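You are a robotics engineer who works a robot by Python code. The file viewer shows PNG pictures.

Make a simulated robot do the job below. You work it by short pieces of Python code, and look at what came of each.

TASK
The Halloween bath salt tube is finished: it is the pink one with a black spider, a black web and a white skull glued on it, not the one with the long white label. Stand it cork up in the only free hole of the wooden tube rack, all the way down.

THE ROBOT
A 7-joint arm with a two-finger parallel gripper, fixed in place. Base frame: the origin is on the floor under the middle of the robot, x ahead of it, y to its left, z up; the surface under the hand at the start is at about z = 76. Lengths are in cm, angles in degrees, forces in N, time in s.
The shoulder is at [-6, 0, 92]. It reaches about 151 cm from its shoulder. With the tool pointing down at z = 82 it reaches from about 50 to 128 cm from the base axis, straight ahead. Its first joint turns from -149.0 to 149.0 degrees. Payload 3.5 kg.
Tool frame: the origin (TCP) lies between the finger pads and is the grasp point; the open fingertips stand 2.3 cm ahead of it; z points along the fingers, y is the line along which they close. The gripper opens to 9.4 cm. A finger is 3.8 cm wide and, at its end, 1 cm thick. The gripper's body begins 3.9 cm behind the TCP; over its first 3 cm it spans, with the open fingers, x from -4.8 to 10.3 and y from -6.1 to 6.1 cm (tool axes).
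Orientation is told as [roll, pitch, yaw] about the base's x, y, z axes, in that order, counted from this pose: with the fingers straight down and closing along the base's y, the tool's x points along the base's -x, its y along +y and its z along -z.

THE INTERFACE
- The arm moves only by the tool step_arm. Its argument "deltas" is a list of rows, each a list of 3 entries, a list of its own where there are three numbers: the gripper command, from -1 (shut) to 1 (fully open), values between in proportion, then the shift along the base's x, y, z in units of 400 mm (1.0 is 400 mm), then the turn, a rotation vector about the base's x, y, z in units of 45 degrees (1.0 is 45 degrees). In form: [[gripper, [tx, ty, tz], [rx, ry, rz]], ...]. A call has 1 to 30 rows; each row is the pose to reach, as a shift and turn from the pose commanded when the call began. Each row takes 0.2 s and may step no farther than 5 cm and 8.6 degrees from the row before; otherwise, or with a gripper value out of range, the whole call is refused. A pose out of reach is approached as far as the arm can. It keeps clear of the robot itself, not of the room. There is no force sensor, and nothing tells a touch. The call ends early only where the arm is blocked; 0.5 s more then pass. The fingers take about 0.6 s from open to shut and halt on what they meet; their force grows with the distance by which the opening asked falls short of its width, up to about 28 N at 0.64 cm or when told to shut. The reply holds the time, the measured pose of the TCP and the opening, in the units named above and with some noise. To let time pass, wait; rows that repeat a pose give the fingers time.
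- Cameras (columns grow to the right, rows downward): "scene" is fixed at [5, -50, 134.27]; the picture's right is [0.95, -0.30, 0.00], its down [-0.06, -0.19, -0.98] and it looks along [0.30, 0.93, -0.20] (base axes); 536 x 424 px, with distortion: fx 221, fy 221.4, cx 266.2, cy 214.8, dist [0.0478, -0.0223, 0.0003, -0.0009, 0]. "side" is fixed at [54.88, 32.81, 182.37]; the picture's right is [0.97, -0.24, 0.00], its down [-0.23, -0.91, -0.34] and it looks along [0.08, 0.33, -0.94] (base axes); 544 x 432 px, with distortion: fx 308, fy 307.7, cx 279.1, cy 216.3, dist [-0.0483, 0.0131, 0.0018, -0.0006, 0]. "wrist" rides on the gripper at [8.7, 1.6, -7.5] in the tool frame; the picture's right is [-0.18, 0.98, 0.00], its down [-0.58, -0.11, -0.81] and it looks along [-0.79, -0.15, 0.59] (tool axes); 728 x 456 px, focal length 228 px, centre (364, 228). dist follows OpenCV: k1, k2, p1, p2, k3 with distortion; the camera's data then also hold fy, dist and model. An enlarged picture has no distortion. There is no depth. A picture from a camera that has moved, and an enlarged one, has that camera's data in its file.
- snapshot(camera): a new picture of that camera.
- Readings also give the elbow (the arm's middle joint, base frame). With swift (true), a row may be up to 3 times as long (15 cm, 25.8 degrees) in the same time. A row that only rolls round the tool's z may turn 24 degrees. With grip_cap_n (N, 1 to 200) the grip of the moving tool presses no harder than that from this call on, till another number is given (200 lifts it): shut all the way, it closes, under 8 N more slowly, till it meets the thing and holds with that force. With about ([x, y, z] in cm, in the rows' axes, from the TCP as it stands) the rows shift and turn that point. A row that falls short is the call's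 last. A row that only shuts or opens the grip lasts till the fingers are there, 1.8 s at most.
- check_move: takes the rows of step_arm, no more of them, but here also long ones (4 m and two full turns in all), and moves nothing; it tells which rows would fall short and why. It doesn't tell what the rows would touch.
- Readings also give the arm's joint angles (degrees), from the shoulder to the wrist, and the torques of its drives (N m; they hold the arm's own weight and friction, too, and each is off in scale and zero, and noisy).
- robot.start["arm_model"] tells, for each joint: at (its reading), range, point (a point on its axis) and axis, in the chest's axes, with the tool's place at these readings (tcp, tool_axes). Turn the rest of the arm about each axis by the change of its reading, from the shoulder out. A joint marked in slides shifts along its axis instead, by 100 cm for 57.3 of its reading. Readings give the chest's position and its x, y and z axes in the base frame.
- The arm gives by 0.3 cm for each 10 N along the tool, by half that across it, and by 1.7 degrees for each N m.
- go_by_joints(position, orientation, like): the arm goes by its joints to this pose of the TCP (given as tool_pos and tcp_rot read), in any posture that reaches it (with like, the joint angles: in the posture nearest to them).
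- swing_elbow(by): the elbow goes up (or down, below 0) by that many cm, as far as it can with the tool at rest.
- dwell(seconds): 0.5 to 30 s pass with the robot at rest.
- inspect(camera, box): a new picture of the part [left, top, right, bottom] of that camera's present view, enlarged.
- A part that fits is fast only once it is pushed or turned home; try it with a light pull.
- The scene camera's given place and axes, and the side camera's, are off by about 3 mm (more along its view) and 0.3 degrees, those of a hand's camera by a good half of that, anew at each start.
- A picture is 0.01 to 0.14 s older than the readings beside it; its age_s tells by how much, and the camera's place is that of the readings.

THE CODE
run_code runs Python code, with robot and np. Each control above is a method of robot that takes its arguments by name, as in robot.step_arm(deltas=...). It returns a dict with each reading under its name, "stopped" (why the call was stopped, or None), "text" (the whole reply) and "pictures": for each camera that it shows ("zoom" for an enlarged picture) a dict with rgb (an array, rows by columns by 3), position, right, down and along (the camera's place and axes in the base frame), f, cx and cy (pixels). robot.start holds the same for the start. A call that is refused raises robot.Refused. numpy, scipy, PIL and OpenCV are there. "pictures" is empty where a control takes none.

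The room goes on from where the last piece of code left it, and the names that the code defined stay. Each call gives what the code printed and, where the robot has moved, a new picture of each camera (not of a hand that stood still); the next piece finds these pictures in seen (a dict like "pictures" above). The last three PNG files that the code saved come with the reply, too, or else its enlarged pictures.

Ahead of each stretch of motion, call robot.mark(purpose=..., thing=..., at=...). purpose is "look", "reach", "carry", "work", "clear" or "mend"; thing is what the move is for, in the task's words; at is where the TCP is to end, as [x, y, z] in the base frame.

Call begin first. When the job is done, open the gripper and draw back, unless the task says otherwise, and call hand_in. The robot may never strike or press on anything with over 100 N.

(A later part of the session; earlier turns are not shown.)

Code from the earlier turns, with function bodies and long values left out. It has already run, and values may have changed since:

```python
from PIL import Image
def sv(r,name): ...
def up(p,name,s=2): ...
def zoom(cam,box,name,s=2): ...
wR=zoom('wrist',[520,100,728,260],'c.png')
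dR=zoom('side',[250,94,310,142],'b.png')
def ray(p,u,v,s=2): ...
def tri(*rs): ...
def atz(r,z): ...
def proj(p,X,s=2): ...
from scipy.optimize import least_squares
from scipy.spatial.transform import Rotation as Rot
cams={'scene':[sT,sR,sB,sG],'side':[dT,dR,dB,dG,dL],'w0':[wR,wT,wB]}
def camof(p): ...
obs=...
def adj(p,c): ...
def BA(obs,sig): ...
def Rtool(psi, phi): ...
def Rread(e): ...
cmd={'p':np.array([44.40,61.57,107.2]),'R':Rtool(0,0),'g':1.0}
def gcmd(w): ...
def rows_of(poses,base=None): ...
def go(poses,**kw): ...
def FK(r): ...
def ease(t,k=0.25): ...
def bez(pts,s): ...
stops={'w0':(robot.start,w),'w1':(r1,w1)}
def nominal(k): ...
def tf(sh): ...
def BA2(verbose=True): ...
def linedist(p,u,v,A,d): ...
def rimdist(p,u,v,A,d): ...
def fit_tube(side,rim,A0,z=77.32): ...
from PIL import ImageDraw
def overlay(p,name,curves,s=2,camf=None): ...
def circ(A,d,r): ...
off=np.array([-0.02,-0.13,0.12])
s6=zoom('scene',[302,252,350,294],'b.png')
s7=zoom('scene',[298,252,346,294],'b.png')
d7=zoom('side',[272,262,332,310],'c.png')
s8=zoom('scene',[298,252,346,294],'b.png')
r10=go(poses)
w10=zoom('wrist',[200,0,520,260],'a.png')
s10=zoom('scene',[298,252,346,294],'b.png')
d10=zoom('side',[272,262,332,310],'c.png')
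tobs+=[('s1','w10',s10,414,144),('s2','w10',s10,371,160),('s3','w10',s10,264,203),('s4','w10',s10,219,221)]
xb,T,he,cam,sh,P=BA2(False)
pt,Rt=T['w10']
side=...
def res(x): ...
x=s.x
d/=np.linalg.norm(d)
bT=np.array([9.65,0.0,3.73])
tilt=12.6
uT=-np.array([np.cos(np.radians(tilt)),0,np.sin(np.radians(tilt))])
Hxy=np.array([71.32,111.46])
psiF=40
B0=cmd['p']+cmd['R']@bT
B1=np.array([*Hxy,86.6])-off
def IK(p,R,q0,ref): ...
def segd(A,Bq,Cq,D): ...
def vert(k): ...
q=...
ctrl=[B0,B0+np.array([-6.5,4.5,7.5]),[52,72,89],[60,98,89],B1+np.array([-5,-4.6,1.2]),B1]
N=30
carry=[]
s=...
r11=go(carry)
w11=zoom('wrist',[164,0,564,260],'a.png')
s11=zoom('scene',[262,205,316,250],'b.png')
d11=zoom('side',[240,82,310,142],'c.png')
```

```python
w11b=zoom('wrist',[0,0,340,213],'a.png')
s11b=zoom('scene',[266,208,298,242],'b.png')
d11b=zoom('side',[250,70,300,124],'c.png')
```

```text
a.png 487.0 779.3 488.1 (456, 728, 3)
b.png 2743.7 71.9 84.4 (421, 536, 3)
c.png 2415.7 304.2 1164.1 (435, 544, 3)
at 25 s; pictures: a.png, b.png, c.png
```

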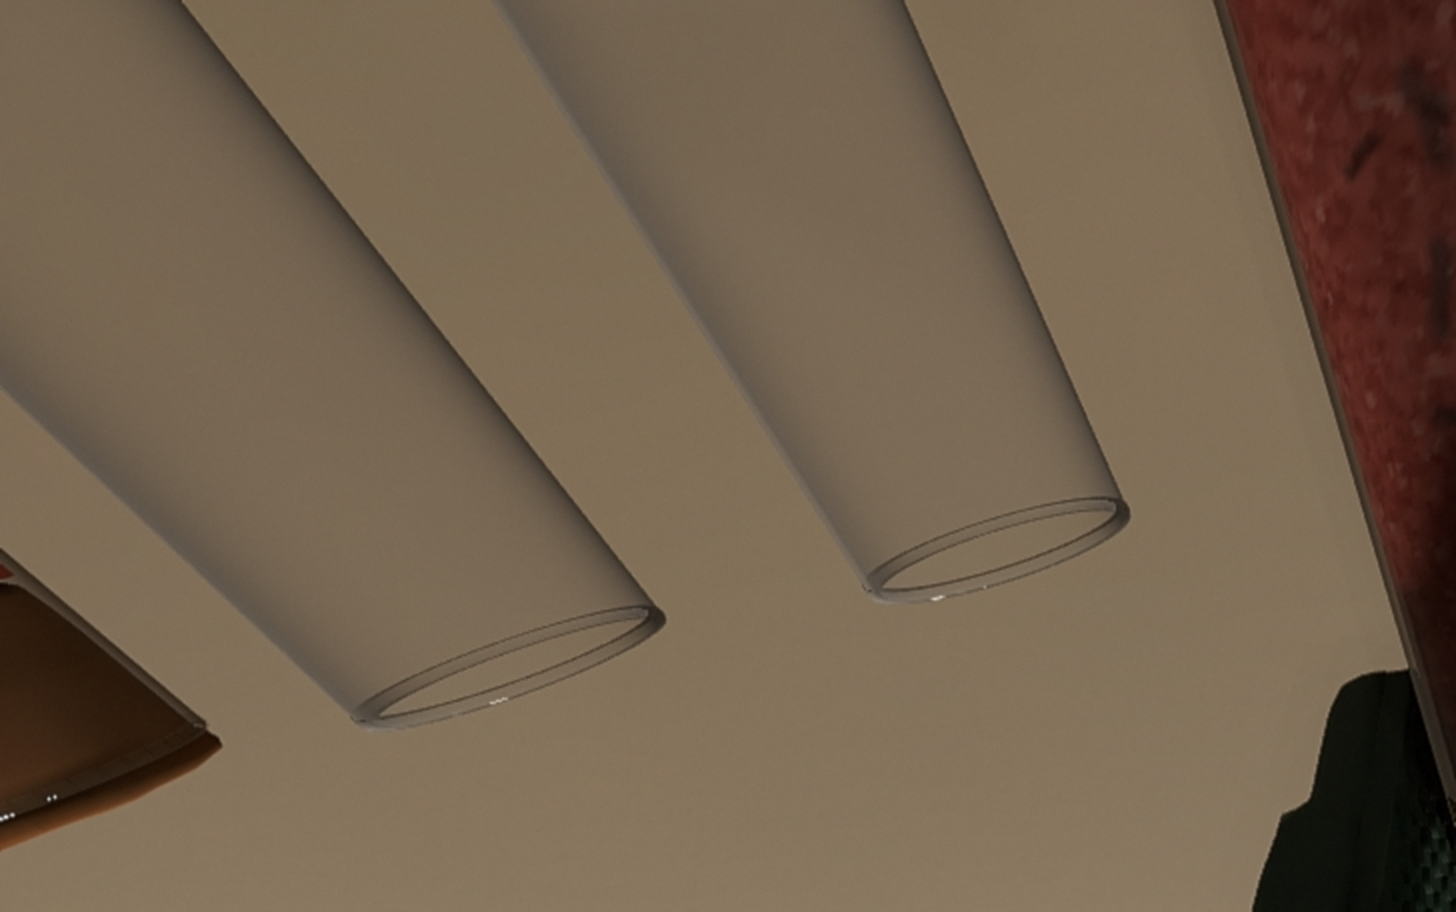

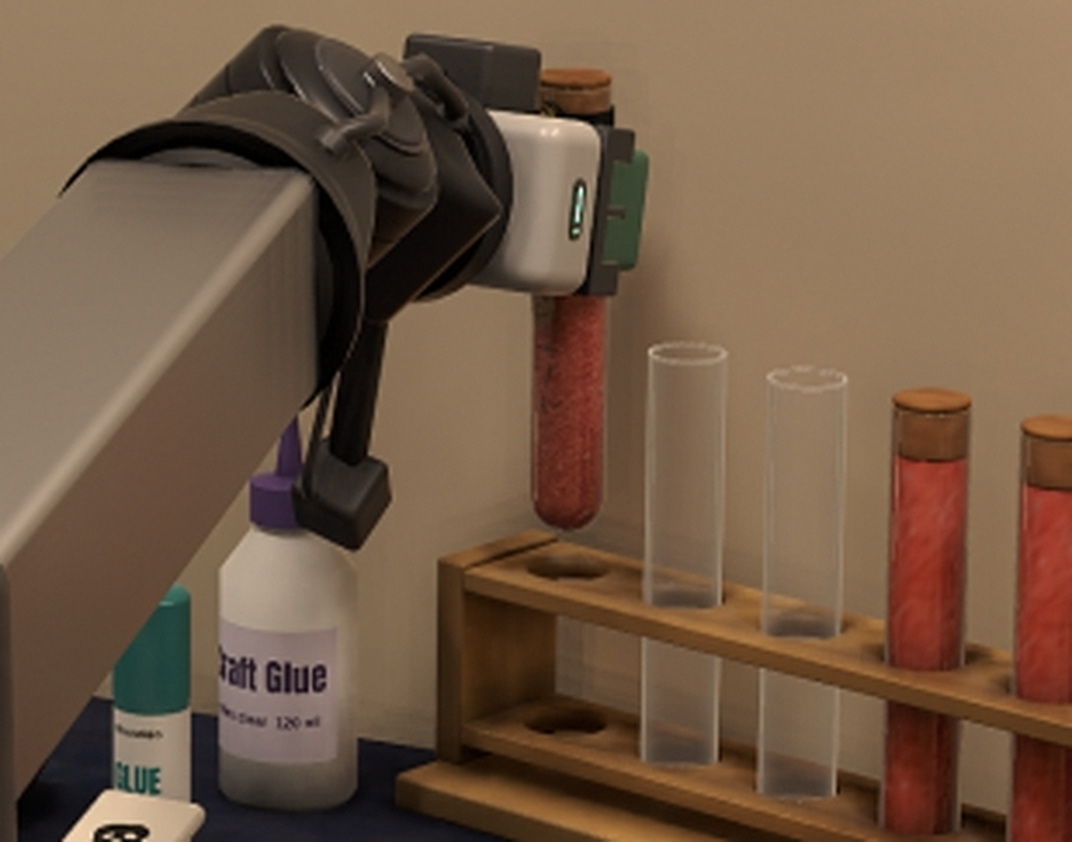

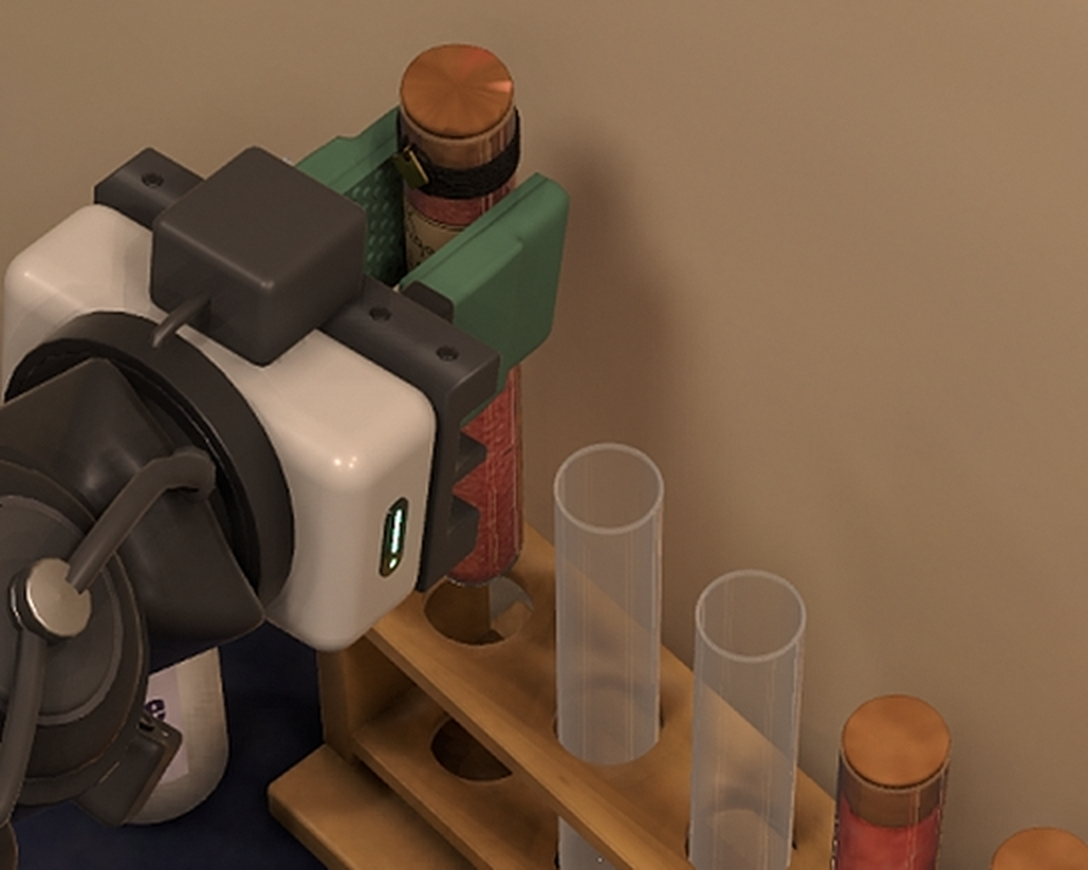

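```python
cams['w11']=[w11,w11b]; cams['scene']+=[s11,s11b]; cams['side']+=[d11,d11b]; stops['w11']=(r11,w11b)
obs['e1']+=[(w11b,998,553),(s11b,688,353),(d11b,609,488)]
obs['e2']+=[(w11b,510,669),(s11b,807,378),(d11b,750,616)]
obs['top_h']=[(s11b,575,77),(d11b,457,90)]
obs['bs_h2']=[(s11b,568,495),(d11b,476,539)]
xb,T,he,cam,sh,P=BA2(False)
for k in ['top_h','bs_h2','hole','holelow','e1','e2','c3','rc','gluetip','stick']: print(k,P[k],[np.round(proj(cam(p),P[k])-[u,v]).tolist() for p,u,v in obs[k]])
pt,Rt=T['w11']; print(pt,cmd['p'],Rot.from_matrix(Rt@cmd['R'].T).as_rotvec(degrees=True))
print('model sphere',pt+Rt@bT,'top',pt+Rt@(bT+14.05*uT))
Z=np.array([0,0,1.])
def fit_hole(rim,A0):
    s=least_squares(lambda x:[(rimdist(*q,x[:3],Z)-x[3])/0.04 for q in rim]+[(x[2]-A0[2])/0.15],np.r_[A0,1.35]); print(s.x,np.round(s.fun,1)); return s.x
hT=fit_hole([(dR,318,249),(dR,443,245),(dR,380,293),(dR,380,203),(dR,337,280),(dR,424,279),(wR,1122,455),(wR,1245,397),(wR,1190,437),(wR,1176,411)],P['hole'])
hL=fit_hole([(dR,327,406),(dR,345,435),(dR,385,445),(dR,345,375),(dR,415,439),(wR,997,346),(wR,1104,287),(wR,1056,328),(wR,1045,303)],P['holelow'])
B=P['bs_h2']; u=P['top_h']-B; print('len',np.linalg.norm(u)); u/=np.linalg.norm(u); print('lean deg',np.degrees(u[:2]))
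cv=[(circ(hT[:3],Z,hT[3]),'lime'),(circ(hL[:3],Z,hL[3]),'lime'),(circ(P['top_h'],u,1.2),'cyan')]
def sph(p,B,r=1.25): return circ(B,(B-cam(p)['position'])/np.linalg.norm(B-cam(p)['position']),r)
d11c=zoom('side',[258,94,282,118],'c.png'); cams['side'].append(d11c)
xb,T,he,cam,sh,P=BA2(False)
overlay(s11b,'a.png',cv+[(sph(s11b,B),'cyan')]); overlay(d11c,'b.png',cv+[(sph(d11c,B),'cyan')]); overlay(wR,'c.png',cv[:2])
```

```text
scene [ 0.07  0.27  0.01 -0.31  0.18 -0.2 ] side [ 0.04 -0.07 -0.01 -0.11  0.01 -0.  ] he [-0.27  0.04  0.24  0.2  -0.17 -0.12] stops [-0.05 -0.01  0.02  0.03  0.   -0.02  0.02  0.04  0.01  0.03 -0.02  0.03
  0.01  0.02 -0.01 -0.01  0.01 -0.01 -0.01 -0.01 -0.02  0.01 -0.01  0.01
  0.01 -0.07  0.01 -0.    0.01 -0.01  0.    0.   -0.01  0.    0.    0.  ]
shape [ 2.64 -4.83  2.16  3.92  2.6  -3.98  4.69  1.86  2.29  0.1 ]
top_h [ 71.26 111.47 100.55] [[-0.0, -0.0], [0.0, 0.0]]
bs_h2 [ 71.24 111.31  86.63] [[2.0, 0.0], [-1.0, -0.0]]
hole [ 71.3  111.37  84.08] [[-1.0, 1.0], [0.0, 1.0], [1.0, 1.0]]
holelow [ 71.2  111.24  78.91] [[-2.0, 2.0], [0.0, 1.0], [1.0, 2.0]]
e1 [ 73.62 107.34  92.21] [[-0.0, 0.0], [-1.0, -0.0], [-0.0, 1.0], [-0.0, -0.0], [0.0, -1.0], [0.0, 1.0]]
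e2 [ 75.87 103.13  92.19] [[-1.0, 0.0], [-1.0, 0.0], [0.0, 0.0], [0.0, 0.0], [1.0, -0.0], [1.0, 0.0]]
c3 [78.17 98.95 92.36] [[-1.0, 1.0], [0.0, 0.0], [0.0, 1.0]]
rc [ 67.55 113.49  84.23] [[1.0, -1.0], [0.0, 0.0], [0.0, -1.0]]
gluetip [ 62.92 115.26  89.31] [[-0.0, -0.0], [0.0, 0.0]]
stick [ 55.84 108.18  85.71] [[0.0, 0.0], [-0.0, -0.0]]
[ 70.2  110.52  96.79] [ 70.16 110.6   96.71] [0.11 0.04 0.17]
model sphere [ 71.36 111.53  86.56] top [ 71.37 111.5  100.61]
[ 71.32 111.45  83.91   1.2 ] [ 4.5  4.1 -1.   1.   1.4  0.8  2.1  1.4 -7.5 -6.8 -1.1]
[ 71.1  111.25  78.84   1.09] [ 2.4 -0.5 -1.5  2.5  2.5  5.9  2.3 -7.4 -6.1 -0.5]
len 13.92150295594458
lean deg [0.07 0.65]
c.png 4589.8 408.9 1876.4 (435, 544, 3)
scene [ 0.07  0.27  0.01 -0.31  0.18 -0.2 ] side [ 0.04 -0.07 -0.01 -0.11  0.01 -0.  ] he [-0.27  0.04  0.24  0.2  -0.17 -0.12] stops [-0.05 -0.01  0.02  0.03  0.   -0.02  0.02  0.04  0.01  0.03 -0.02  0.03
  0.01  0.02 -0.01 -0.01  0.01 -0.01 -0.01 -0.01 -0.02  0.01 -0.01  0.01
  0.01 -0.07  0.01 -0.    0.01 -0.01  0.    0.   -0.01  0.    0.    0.  ]
shape [ 2.64 -4.83  2.16  3.92  2.6  -3.98  4.69  1.86  2.29  0.1 ]
at 25 s; pictures: a.png, b.png, c.png
```

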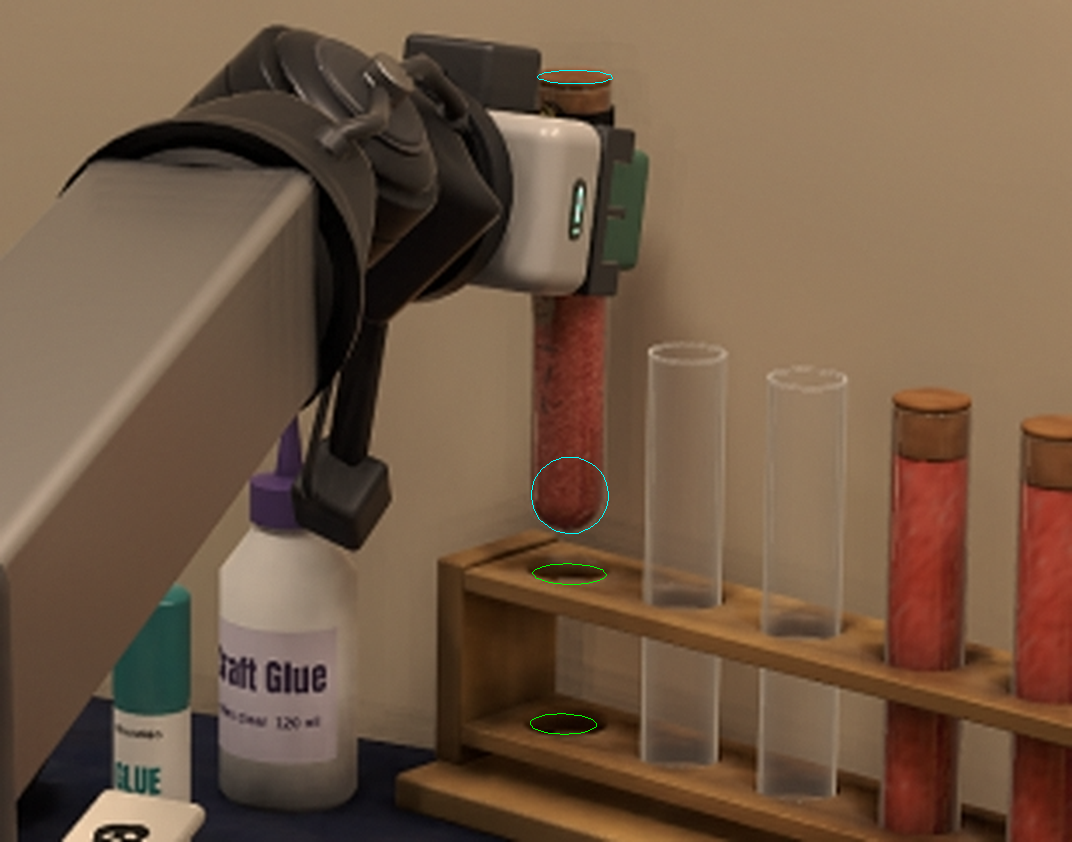

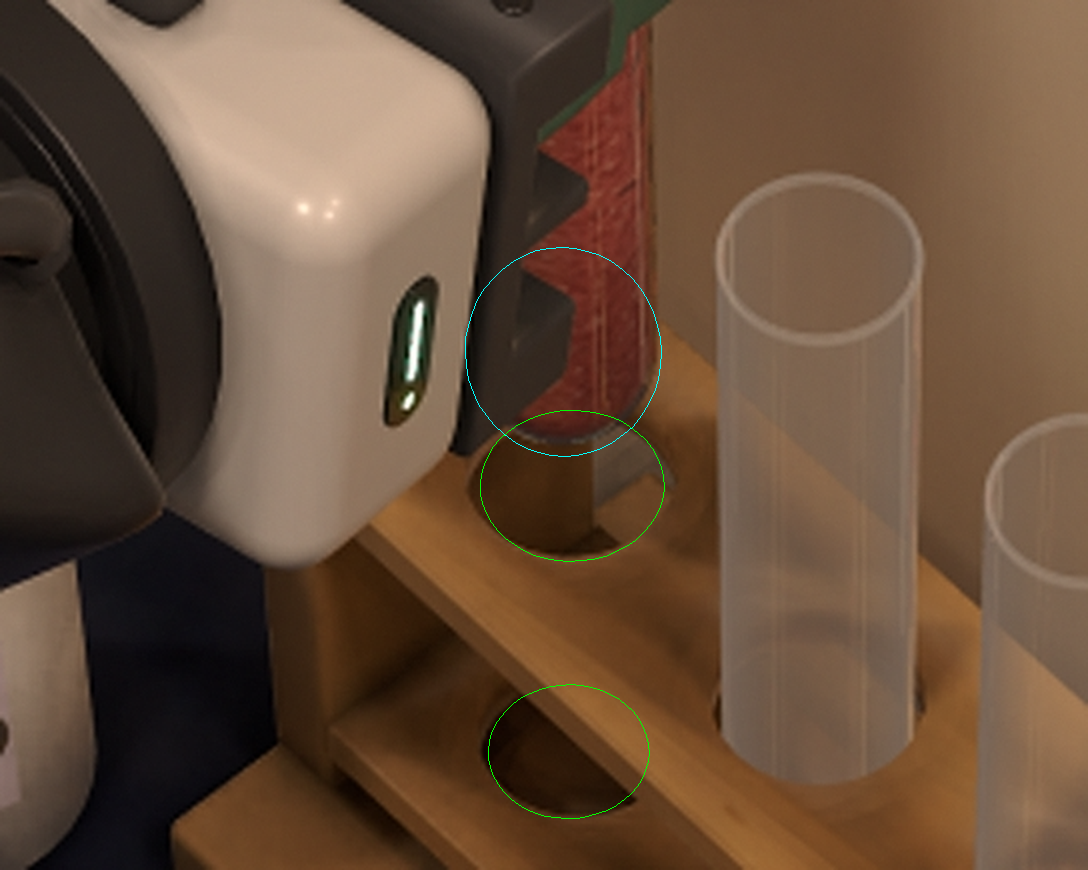

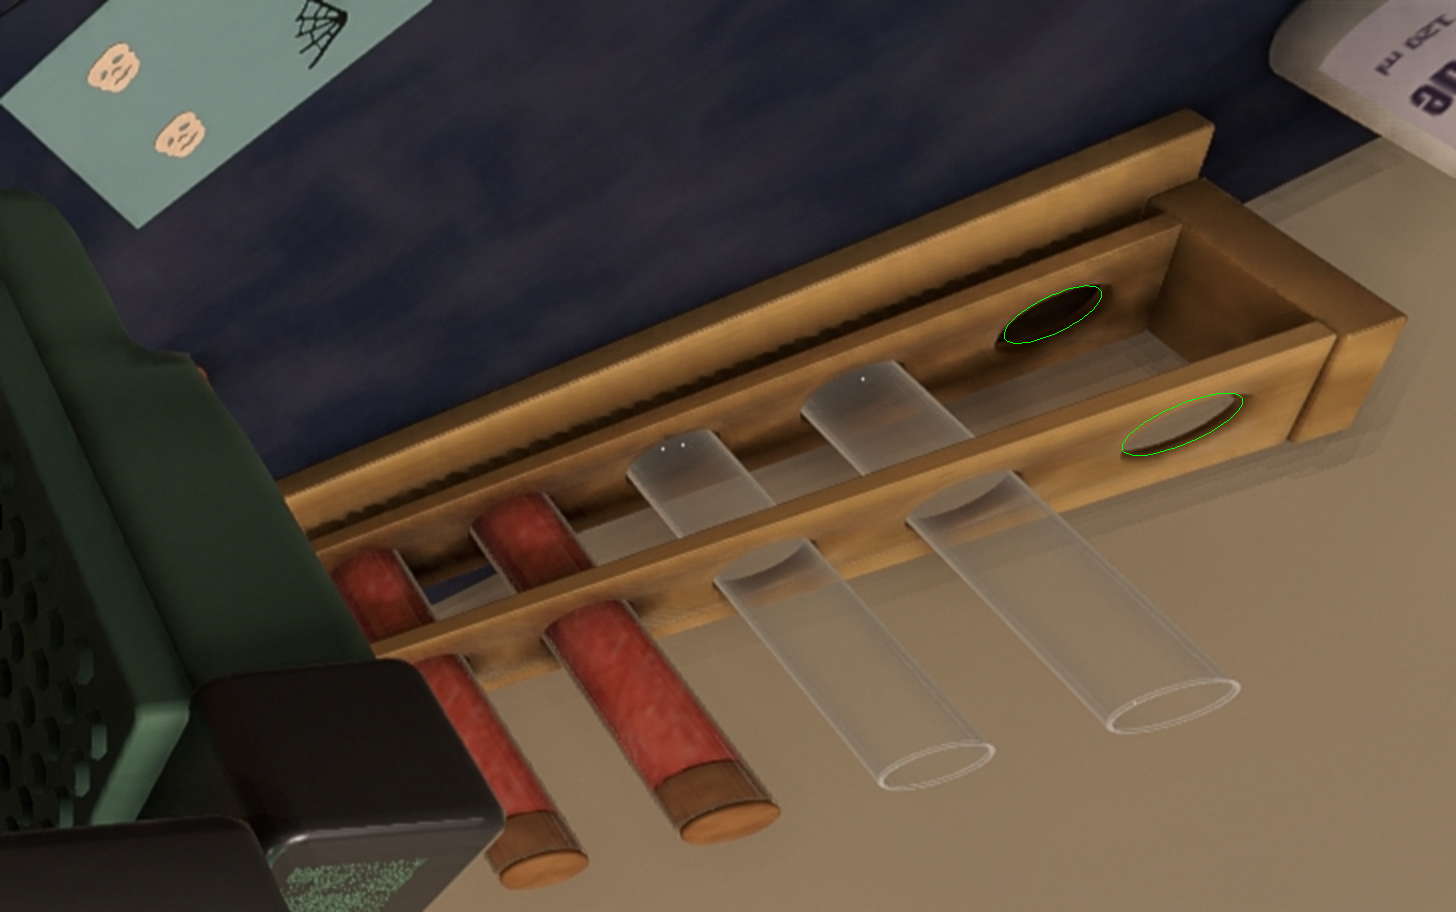

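```python
def crop(p,box,k,name,gam=0.7,curves=[]):
    im=np.asarray(p['rgb']).astype(float)/255; im=(im**gam*255).astype(np.uint8)
    im=Image.fromarray(im).resize((im.shape[1]*2*k,im.shape[0]*2*k),Image.BICUBIC).crop([b*k for b in box]); D=ImageDraw.Draw(im)
    for c,col in curves:
        for X in c:
            u,v=(proj(cam(p),X)+0.5-np.array(box[:2]))*k-0.5; D.ellipse([u-1,v-1,u+1,v+1],fill=col)
    im.save(name)
crop(d11c,[420,280,720,600],3,'a.png')
crop(dR,[280,170,480,470],3,'b.png')
crop(s11b,[480,430,660,760],3,'c.png')
```

```text
at 25 s; pictures: a.png, b.png, c.png
```

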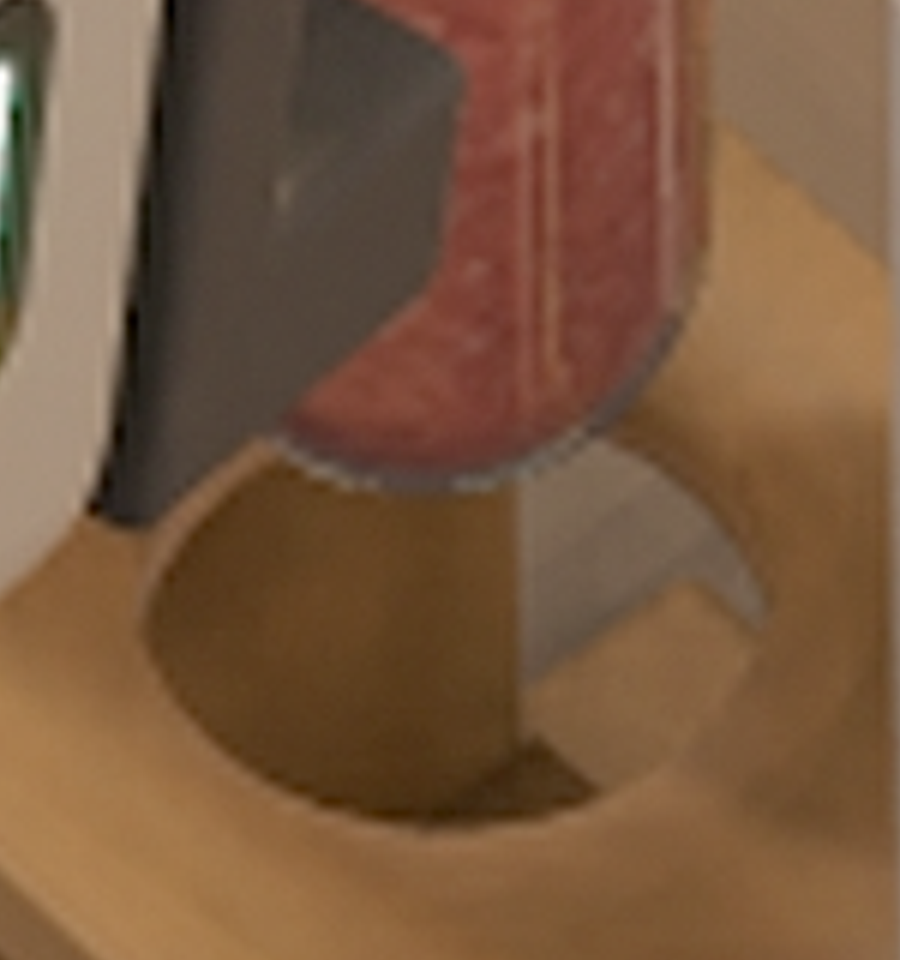

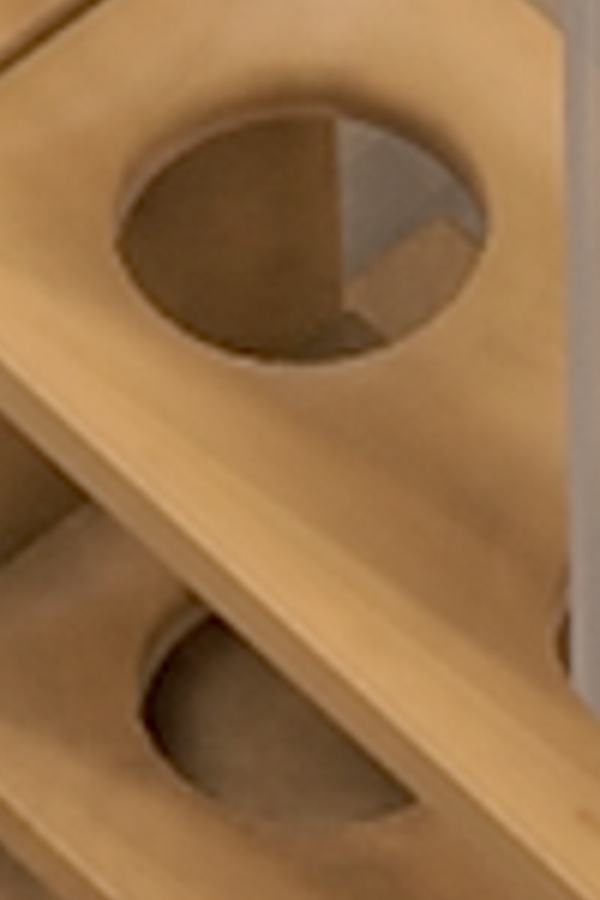

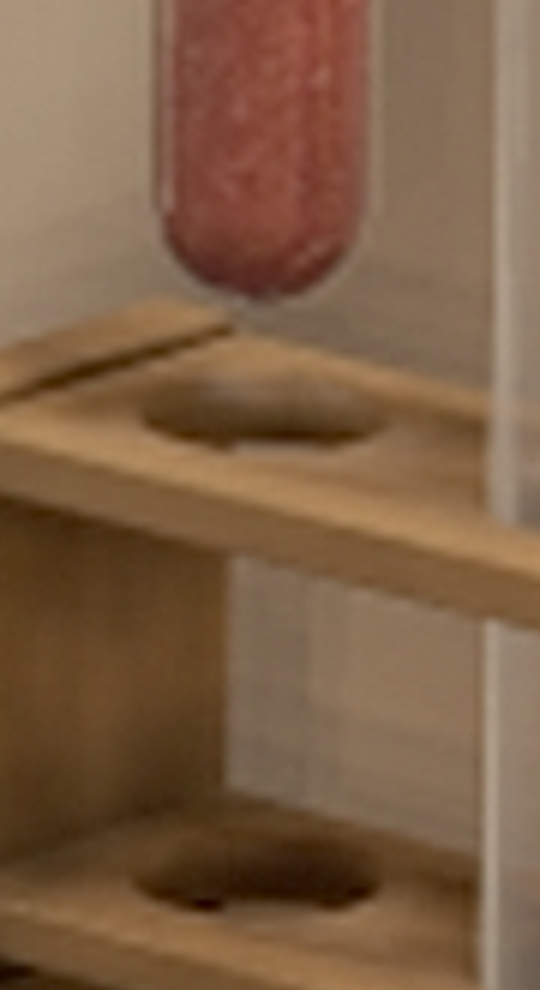

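```python
def cp(p,box,k,pts): return [(p,box[0]+(u+0.5)/k-0.5,box[1]+(v+0.5)/k-0.5) for u,v in pts]
bA=[420,280];bB=[280,170];bC=[480,430]
rimT=cp(dR,bB,3,[(116,240),(160,313),(225,353),(300,365),(390,347),(460,290),(490,215)])+cp(d11c,bA,3,[(141,620),(200,738),(300,806),(440,832),(590,803),(768,612)])+cp(s11b,bC,3,[(141,412),(388,418),(265,450)])
rimL=cp(dR,bB,3,[(138,705),(165,768),(220,810),(300,828),(415,803)])+cp(s11b,bC,3,[(135,878),(382,882),(255,914)])
def fit_hole(rim,A0):
    def f(x):
        r=[]
        C=circ(x[:3],Z,x[3]); C=np.array([x[:3]+x[3]*np.array([np.cos(t),np.sin(t),0]) for t in np.linspace(0,2*np.pi,720)])
        for p,u,v in rim:
            o,e=ray(cam(p),u,v); D=np.cross(C-o,e); dd=np.linalg.norm(D,axis=1).min(); r.append(dd*np.sign(rimdist(p,u,v,x[:3],Z)-x[3])/0.03)
        return r
    s=least_squares(f,np.r_[A0,1.33],diff_step=1e-4); print(s.x,np.round(s.fun,1)); return s.x
hT=fit_hole(rimT,P['hole']); hL=fit_hole(rimL,P['holelow'])
sp=cp(d11c,bA,3,[(270,442),(330,475),(420,492),(520,477),(600,440),(680,340),(710,240)])+cp(s11b,bC,3,[(153,190),(379,190),(262,308)])
def f(x):
    r=[]
    for p,u,v in sp:
        o,e=ray(cam(p),u,v); r.append((np.linalg.norm(np.cross(x[:3]-o,e))-x[3])/0.03)
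    return r
s=least_squares(f,np.r_[P['bs_h2'],1.23]); print('sphere',s.x,np.round(s.fun,1)); Bs=s.x[:3]
print('top',P['top_h'],'lean',np.degrees((P['top_h']-Bs)[:2]/14))
cv=[(circ(hT[:3],Z,hT[3]),'lime'),(circ(hL[:3],Z,hL[3]),'lime')]
crop(d11c,[420,280,720,600],3,'a.png',curves=cv+[(sph(d11c,Bs,s.x[3]),'cyan')])
crop(wR,[960,250,1290,490],3,'b.png',curves=cv)
crop(s11b,[480,430,660,760],3,'c.png',curves=cv+[(sph(s11b,Bs,s.x[3]),'cyan')])
```

```text
[ 71.33 111.57  84.06   1.37] [-0.2 -0.5 -0.3 -0.4 -0.1 -0.3  0.6 -0.1  0.7  0.7  0.2 -0.2  0.9  0.1
 -1.2 -0.5]
[ 71.3  111.55  78.81   1.36] [-0.3  0.5  0.4 -0.4 -0.2 -0.2  0.2  0.1]
sphere [ 71.27 111.51  86.59   1.23] [-0.2 -0.  -0.2 -0.1  0.7  0.3 -0.2  0.2 -0.3 -0.1]
top [ 71.26 111.47 100.55] lean [-0.03 -0.14]
at 25 s; pictures: a.png, b.png, c.png
```

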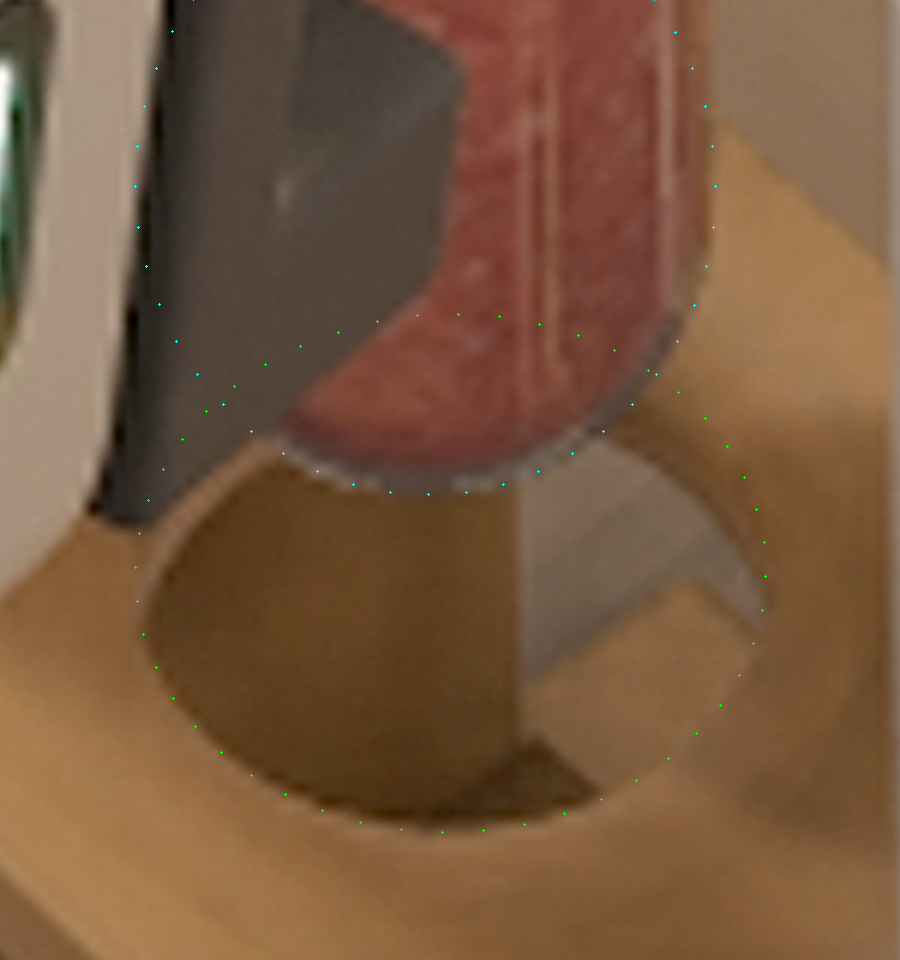

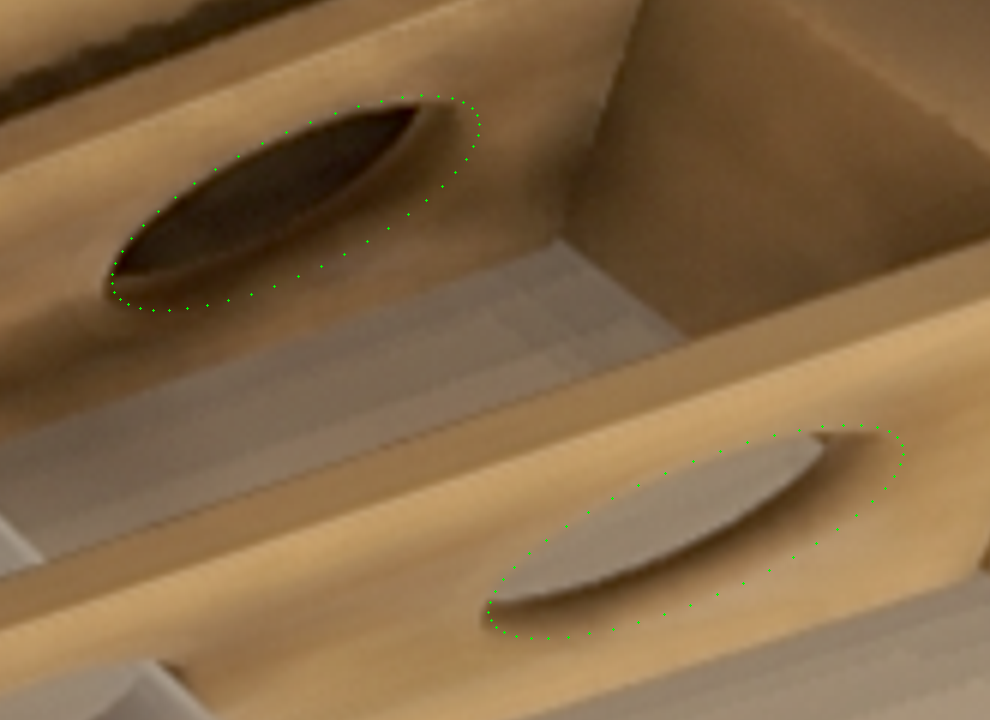

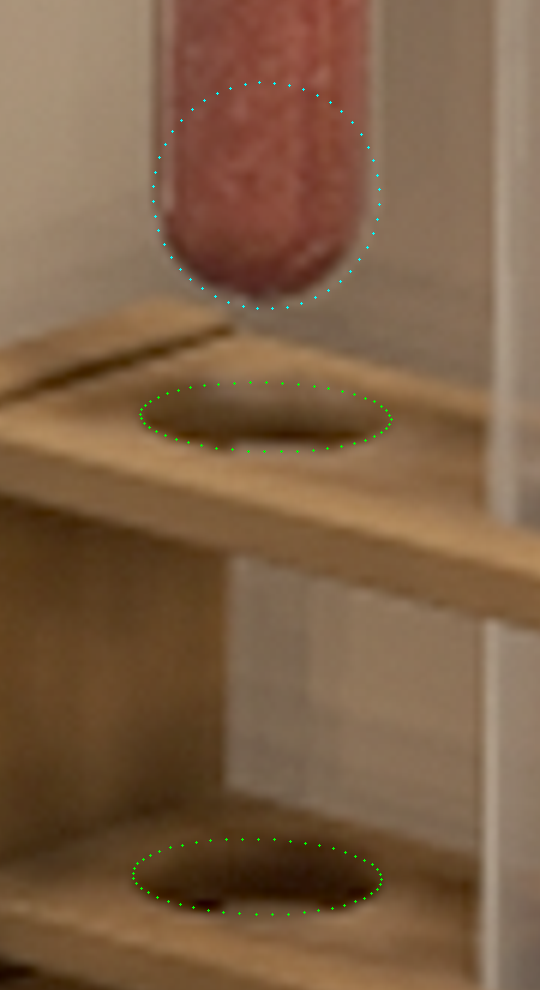

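```python
pa=cmd['p'].copy(); Rf=cmd['R']; N=14
dxy=np.array([0.04,0.04,0])
poses=[(-1,pa+dxy*ease(i/3,0.4)+np.array([0,0,-8.12])*ease(i/N,0.35),Rf) for i in range(1,N+1)]
print(robot.check_move(deltas=rows_of(poses))['text'])
robot.mark(purpose='carry',thing='Halloween bath salt tube',at=[float(v) for v in poses[-1][1]])
r12=go(poses)
w12=zoom('wrist',[100,0,560,288],'a.png')
s12=zoom('scene',[262,210,316,252],'b.png')
d12=zoom('side',[250,86,310,140],'c.png')
```

```text
rows 14 max step [0.89 0.  ]
every row is in reach
rows 14 max step [0.89 0.  ]
time_s: 27.8
tool_pos: [70.2, 110.56, 88.47]
tcp_rot: [0.8, -77.4, 39.5]
opening: 2.43
joint angles: [-57.5, 90.3, 18.3, 18.5, -52.7, -21.4, 54.9]
joint torques: [-0.23, 45.55, -0.7, -1.36, -0.52, 0.43, -0.1]
elbow: [52.18, 91.05, 92.49]
joints allow a turn about the tool's z of: [110.0, -220.0]
chest position: [-6.02, 0.11, 91.94]
chest axes: [[1.0, 0.0, 0.0003], [0.0, 1.0, -0.002], [-0.0003, 0.002, 1.0]]
cmd [ 70.2  110.64  88.59] FK [ 70.36 110.54  88.85]
a.png 360.0 417.8 360.8 (456, 728, 3)
b.png 2197.4 41.6 49.8 (421, 536, 3)
c.png 2427.0 264.5 1039.5 (435, 544, 3)
at 28 s; pictures: scene, wrist, side, a.png, b.png, c.png
```

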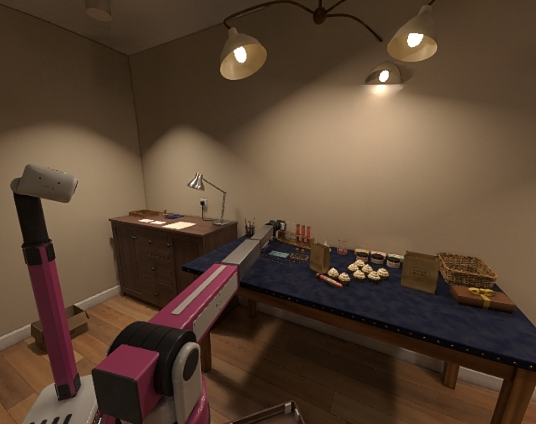

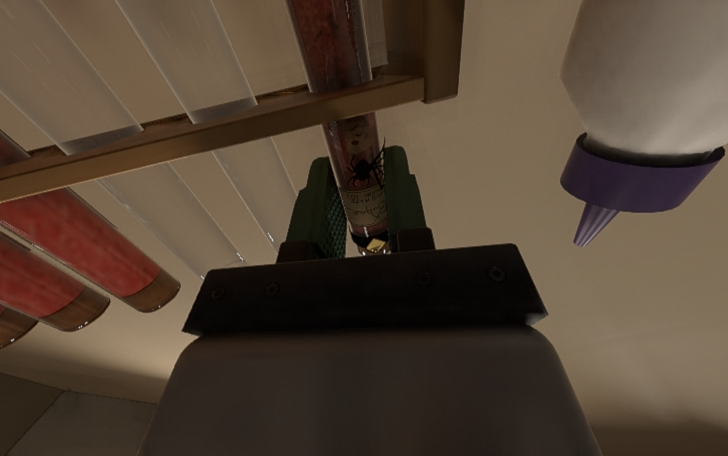

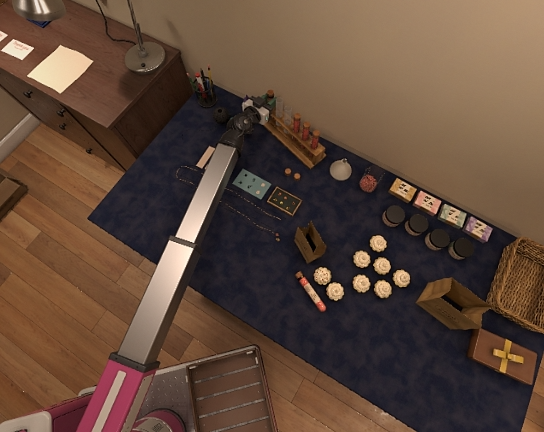

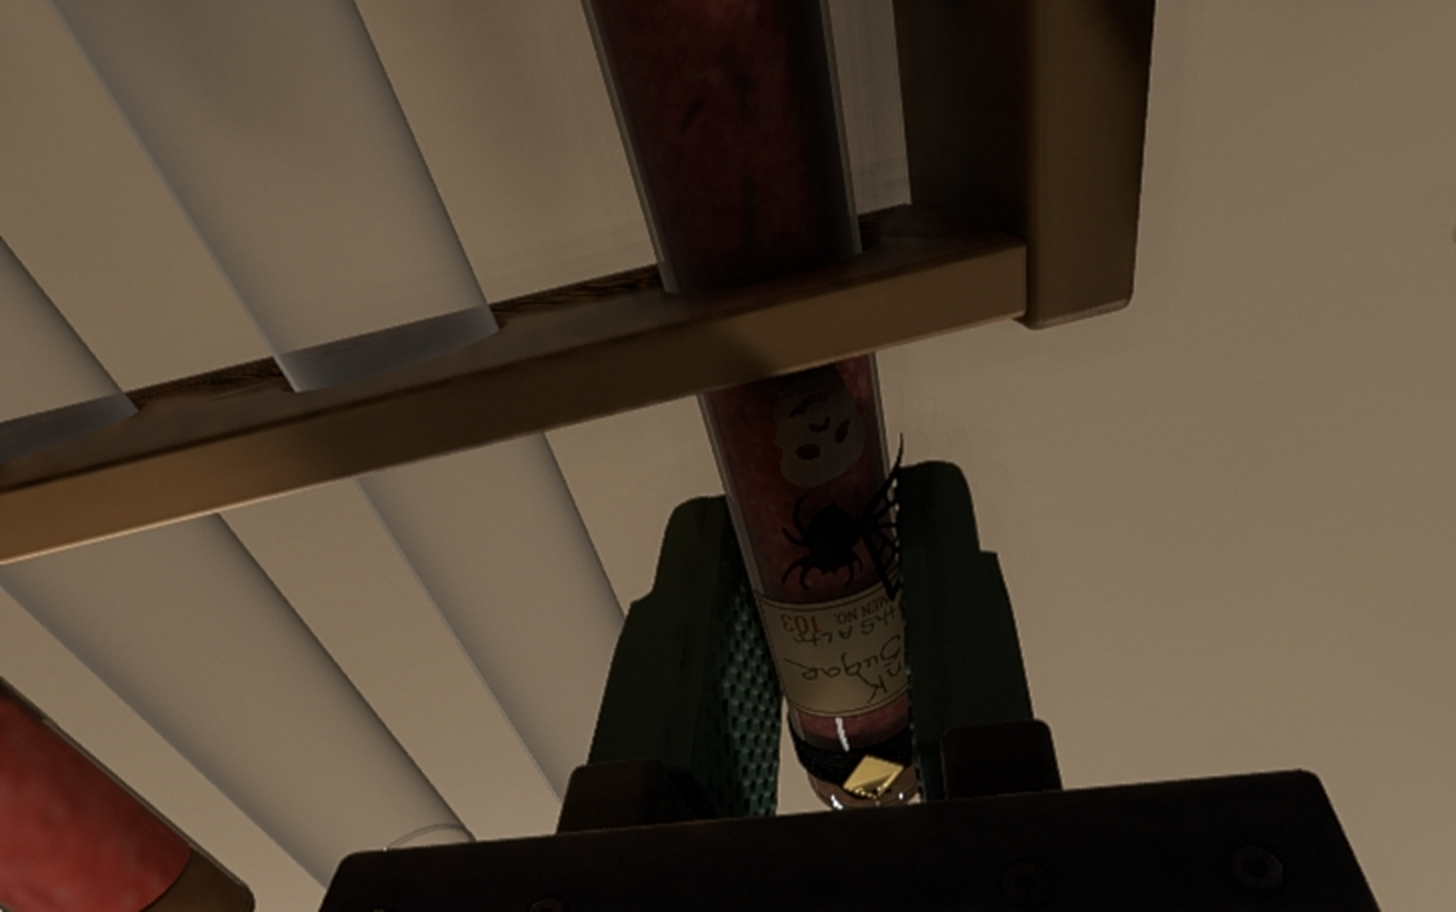

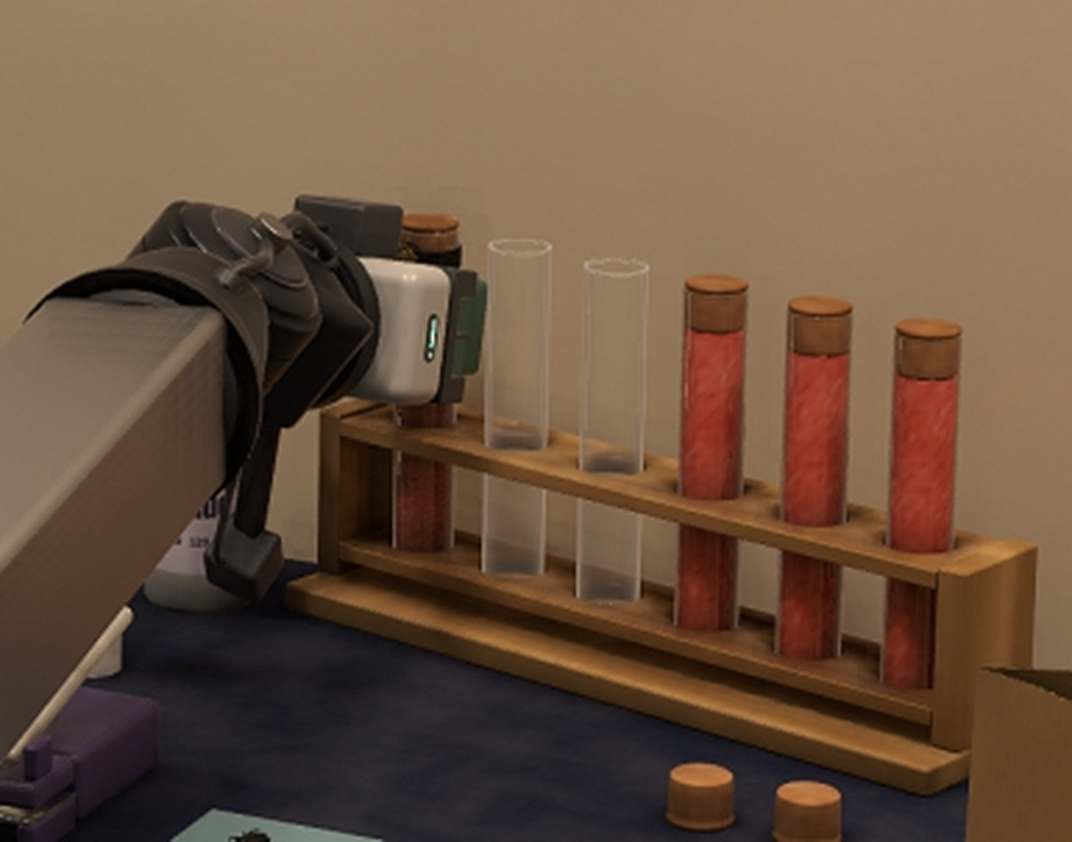

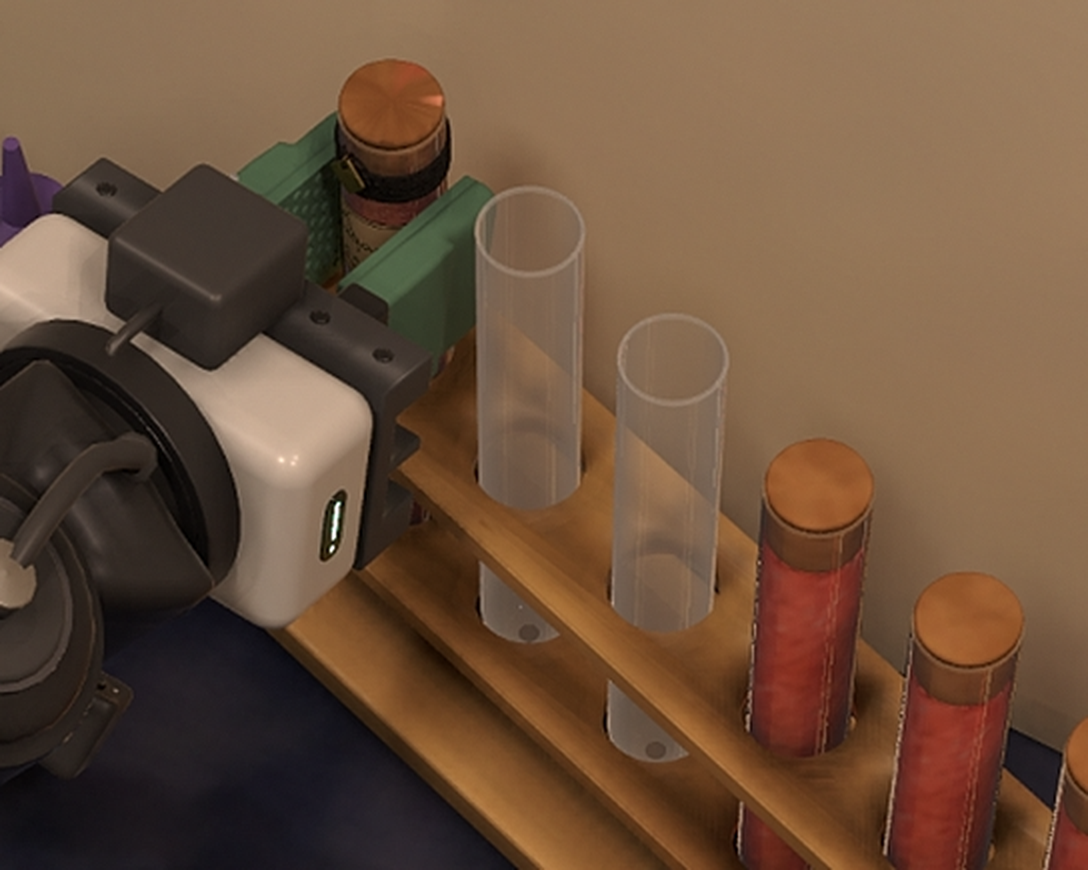

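```python
cams['scene']+=[s12]; cams['side']+=[d12]
xb,T,he,cam,sh,P=BA2(False)
def t2(*o): return tri(*[ray(cam(p),u,v) for p,u,v in o])
print('held top',t2((s12,429,220),(d12,392,104)))
print('c3',t2((s12,716,283),(d12,819,484)),P['c3'])
print('c4',t2((s12,820,304),(d12,969,618)),P['c4'])
print('e1',t2((s12,520,247),(d12,531,231)),P['e1'])
```

```text
scene [ 0.07  0.27  0.01 -0.31  0.18 -0.2 ] side [ 0.04 -0.07 -0.01 -0.11  0.01 -0.  ] he [-0.27  0.04  0.24  0.2  -0.17 -0.12] stops [-0.05 -0.01  0.02  0.03  0.   -0.02  0.02  0.04  0.01  0.03 -0.02  0.03
  0.01  0.02 -0.01 -0.01  0.01 -0.01 -0.01 -0.01 -0.02  0.01 -0.01  0.01
  0.01 -0.07  0.01 -0.    0.01 -0.01  0.    0.   -0.01  0.    0.    0.  ]
shape [ 2.64 -4.83  2.16  3.92  2.6  -3.98  4.69  1.86  2.29  0.1 ]
held top (array([ 71.33, 111.3 ,  92.56]), [0.0, 0.0])
c3 (array([78.15, 98.9 , 92.39]), [0.01, 0.01]) [78.17 98.95 92.36]
c4 (array([80.42, 94.65, 92.42]), [0.0, 0.0]) [80.43 94.69 92.39]
e1 (array([ 73.64, 107.36,  92.17]), [0.0, 0.0]) [ 73.62 107.34  92.21]
at 28 s; pictures: none, as the robot has not moved
```

```python
pa=cmd['p']+np.array([0,0,-0.15])
robot.mark(purpose='carry',thing='Halloween bath salt tube',at=[float(v) for v in pa])
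r13=go([(-1,pa,Rf)])
g=gcmd(3.35); back=-Rf[:,2]
ctrl=[pa,pa+back*5,pa+back*9,pa+back*12+np.array([0,0,7.])]
N=11; poses=[(g,pa,Rf)]
for i in range(1,N+1):
    p=bez(ctrl,ease(i/N,0.4)); dist=(p-pa)@back
    poses.append((g if dist<6.5 else 1.0,p,Rf))
for gg,p,R in poses: print(round(gg,2),R.T@(p-pa),round((p+R@np.array([10.3,1.6,-7.5]))[2],1))
robot.mark(purpose='clear',thing='Halloween bath salt tube',at=[float(v) for v in poses[-1][1]])
r14=go(poses)
s14=zoom('scene',[272,215,320,253],'a.png')
d14=zoom('side',[250,86,330,166],'b.png')
d15=zoom('side',[270,212,370,322],'c.png')
```

```text
rows 1 max step [0.15 0.  ]
time_s: 28.3
tool_pos: [70.17, 110.55, 88.44]
tcp_rot: [0.7, -77.4, 39.4]
opening: 2.43
joint angles: [-57.5, 90.3, 18.3, 18.4, -52.8, -21.4, 54.9]
joint torques: [1.89, 42.54, -0.11, -0.65, -0.32, 0.37, -0.1]
elbow: [51.85, 90.96, 92.27]
joints allow a turn about the tool's z of: [110.0, -220.0]
chest position: [-6.02, 0.1, 91.94]
chest axes: [[1.0, 0.0, 0.0003], [0.0, 1.0, -0.0019], [-0.0003, 0.0019, 1.0]]
cmd [ 70.2  110.64  88.44] FK [ 70.27 110.38  88.87]
-0.29 [0. 0. 0.] 80.0
-0.29 [-0.    0.   -0.26] 80.1
-0.29 [-0.   -0.   -1.02] 80.2
-0.29 [-0.03  0.   -2.26] 80.5
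-0.29 [-0.14 -0.   -3.94] 81.0
-0.29 [-0.52  0.   -5.94] 81.8
1.0 [-1.3   0.   -7.93] 83.0
1.0 [-2.6  -0.   -9.87] 84.7
1.0 [ -4.12   0.   -11.45] 86.5
1.0 [ -5.51   0.   -12.6 ] 88.2
1.0 [ -6.48  -0.   -13.29] 89.3
1.0 [ -6.83   0.   -13.53] 89.6
rows 12 max step [2.33 0.  ]
time_s: 31.4
tool_pos: [61.13, 103.07, 98.16]
tcp_rot: [-0.2, -77.3, 40.4]
opening: 9.4
joint angles: [-59.4, 95.4, 15.2, 15.4, -46.5, -26.2, 47.8]
joint torques: [-0.46, 39.17, 4.63, 2.96, -0.35, 0.73, -0.13]
elbow: [43.47, 83.47, 101.12]
joints allow a turn about the tool's z of: [120.0, -220.0]
chest position: [-6.02, 0.09, 91.94]
chest axes: [[1.0, 0.0, 0.0004], [0.0, 1.0, -0.0017], [-0.0004, 0.0017, 1.0]]
cmd [ 61.23 103.12  98.06] FK [ 61.26 102.86  98.35]
a.png 2457.8 -62.6 -1.9 (421, 536, 3)
b.png 1644.4 212.8 704.8 (435, 544, 3)
c.png 1207.8 109.9 17.1 (435, 544, 3)
at 31 s; pictures: scene, wrist, side, a.png, b.png, c.png
```

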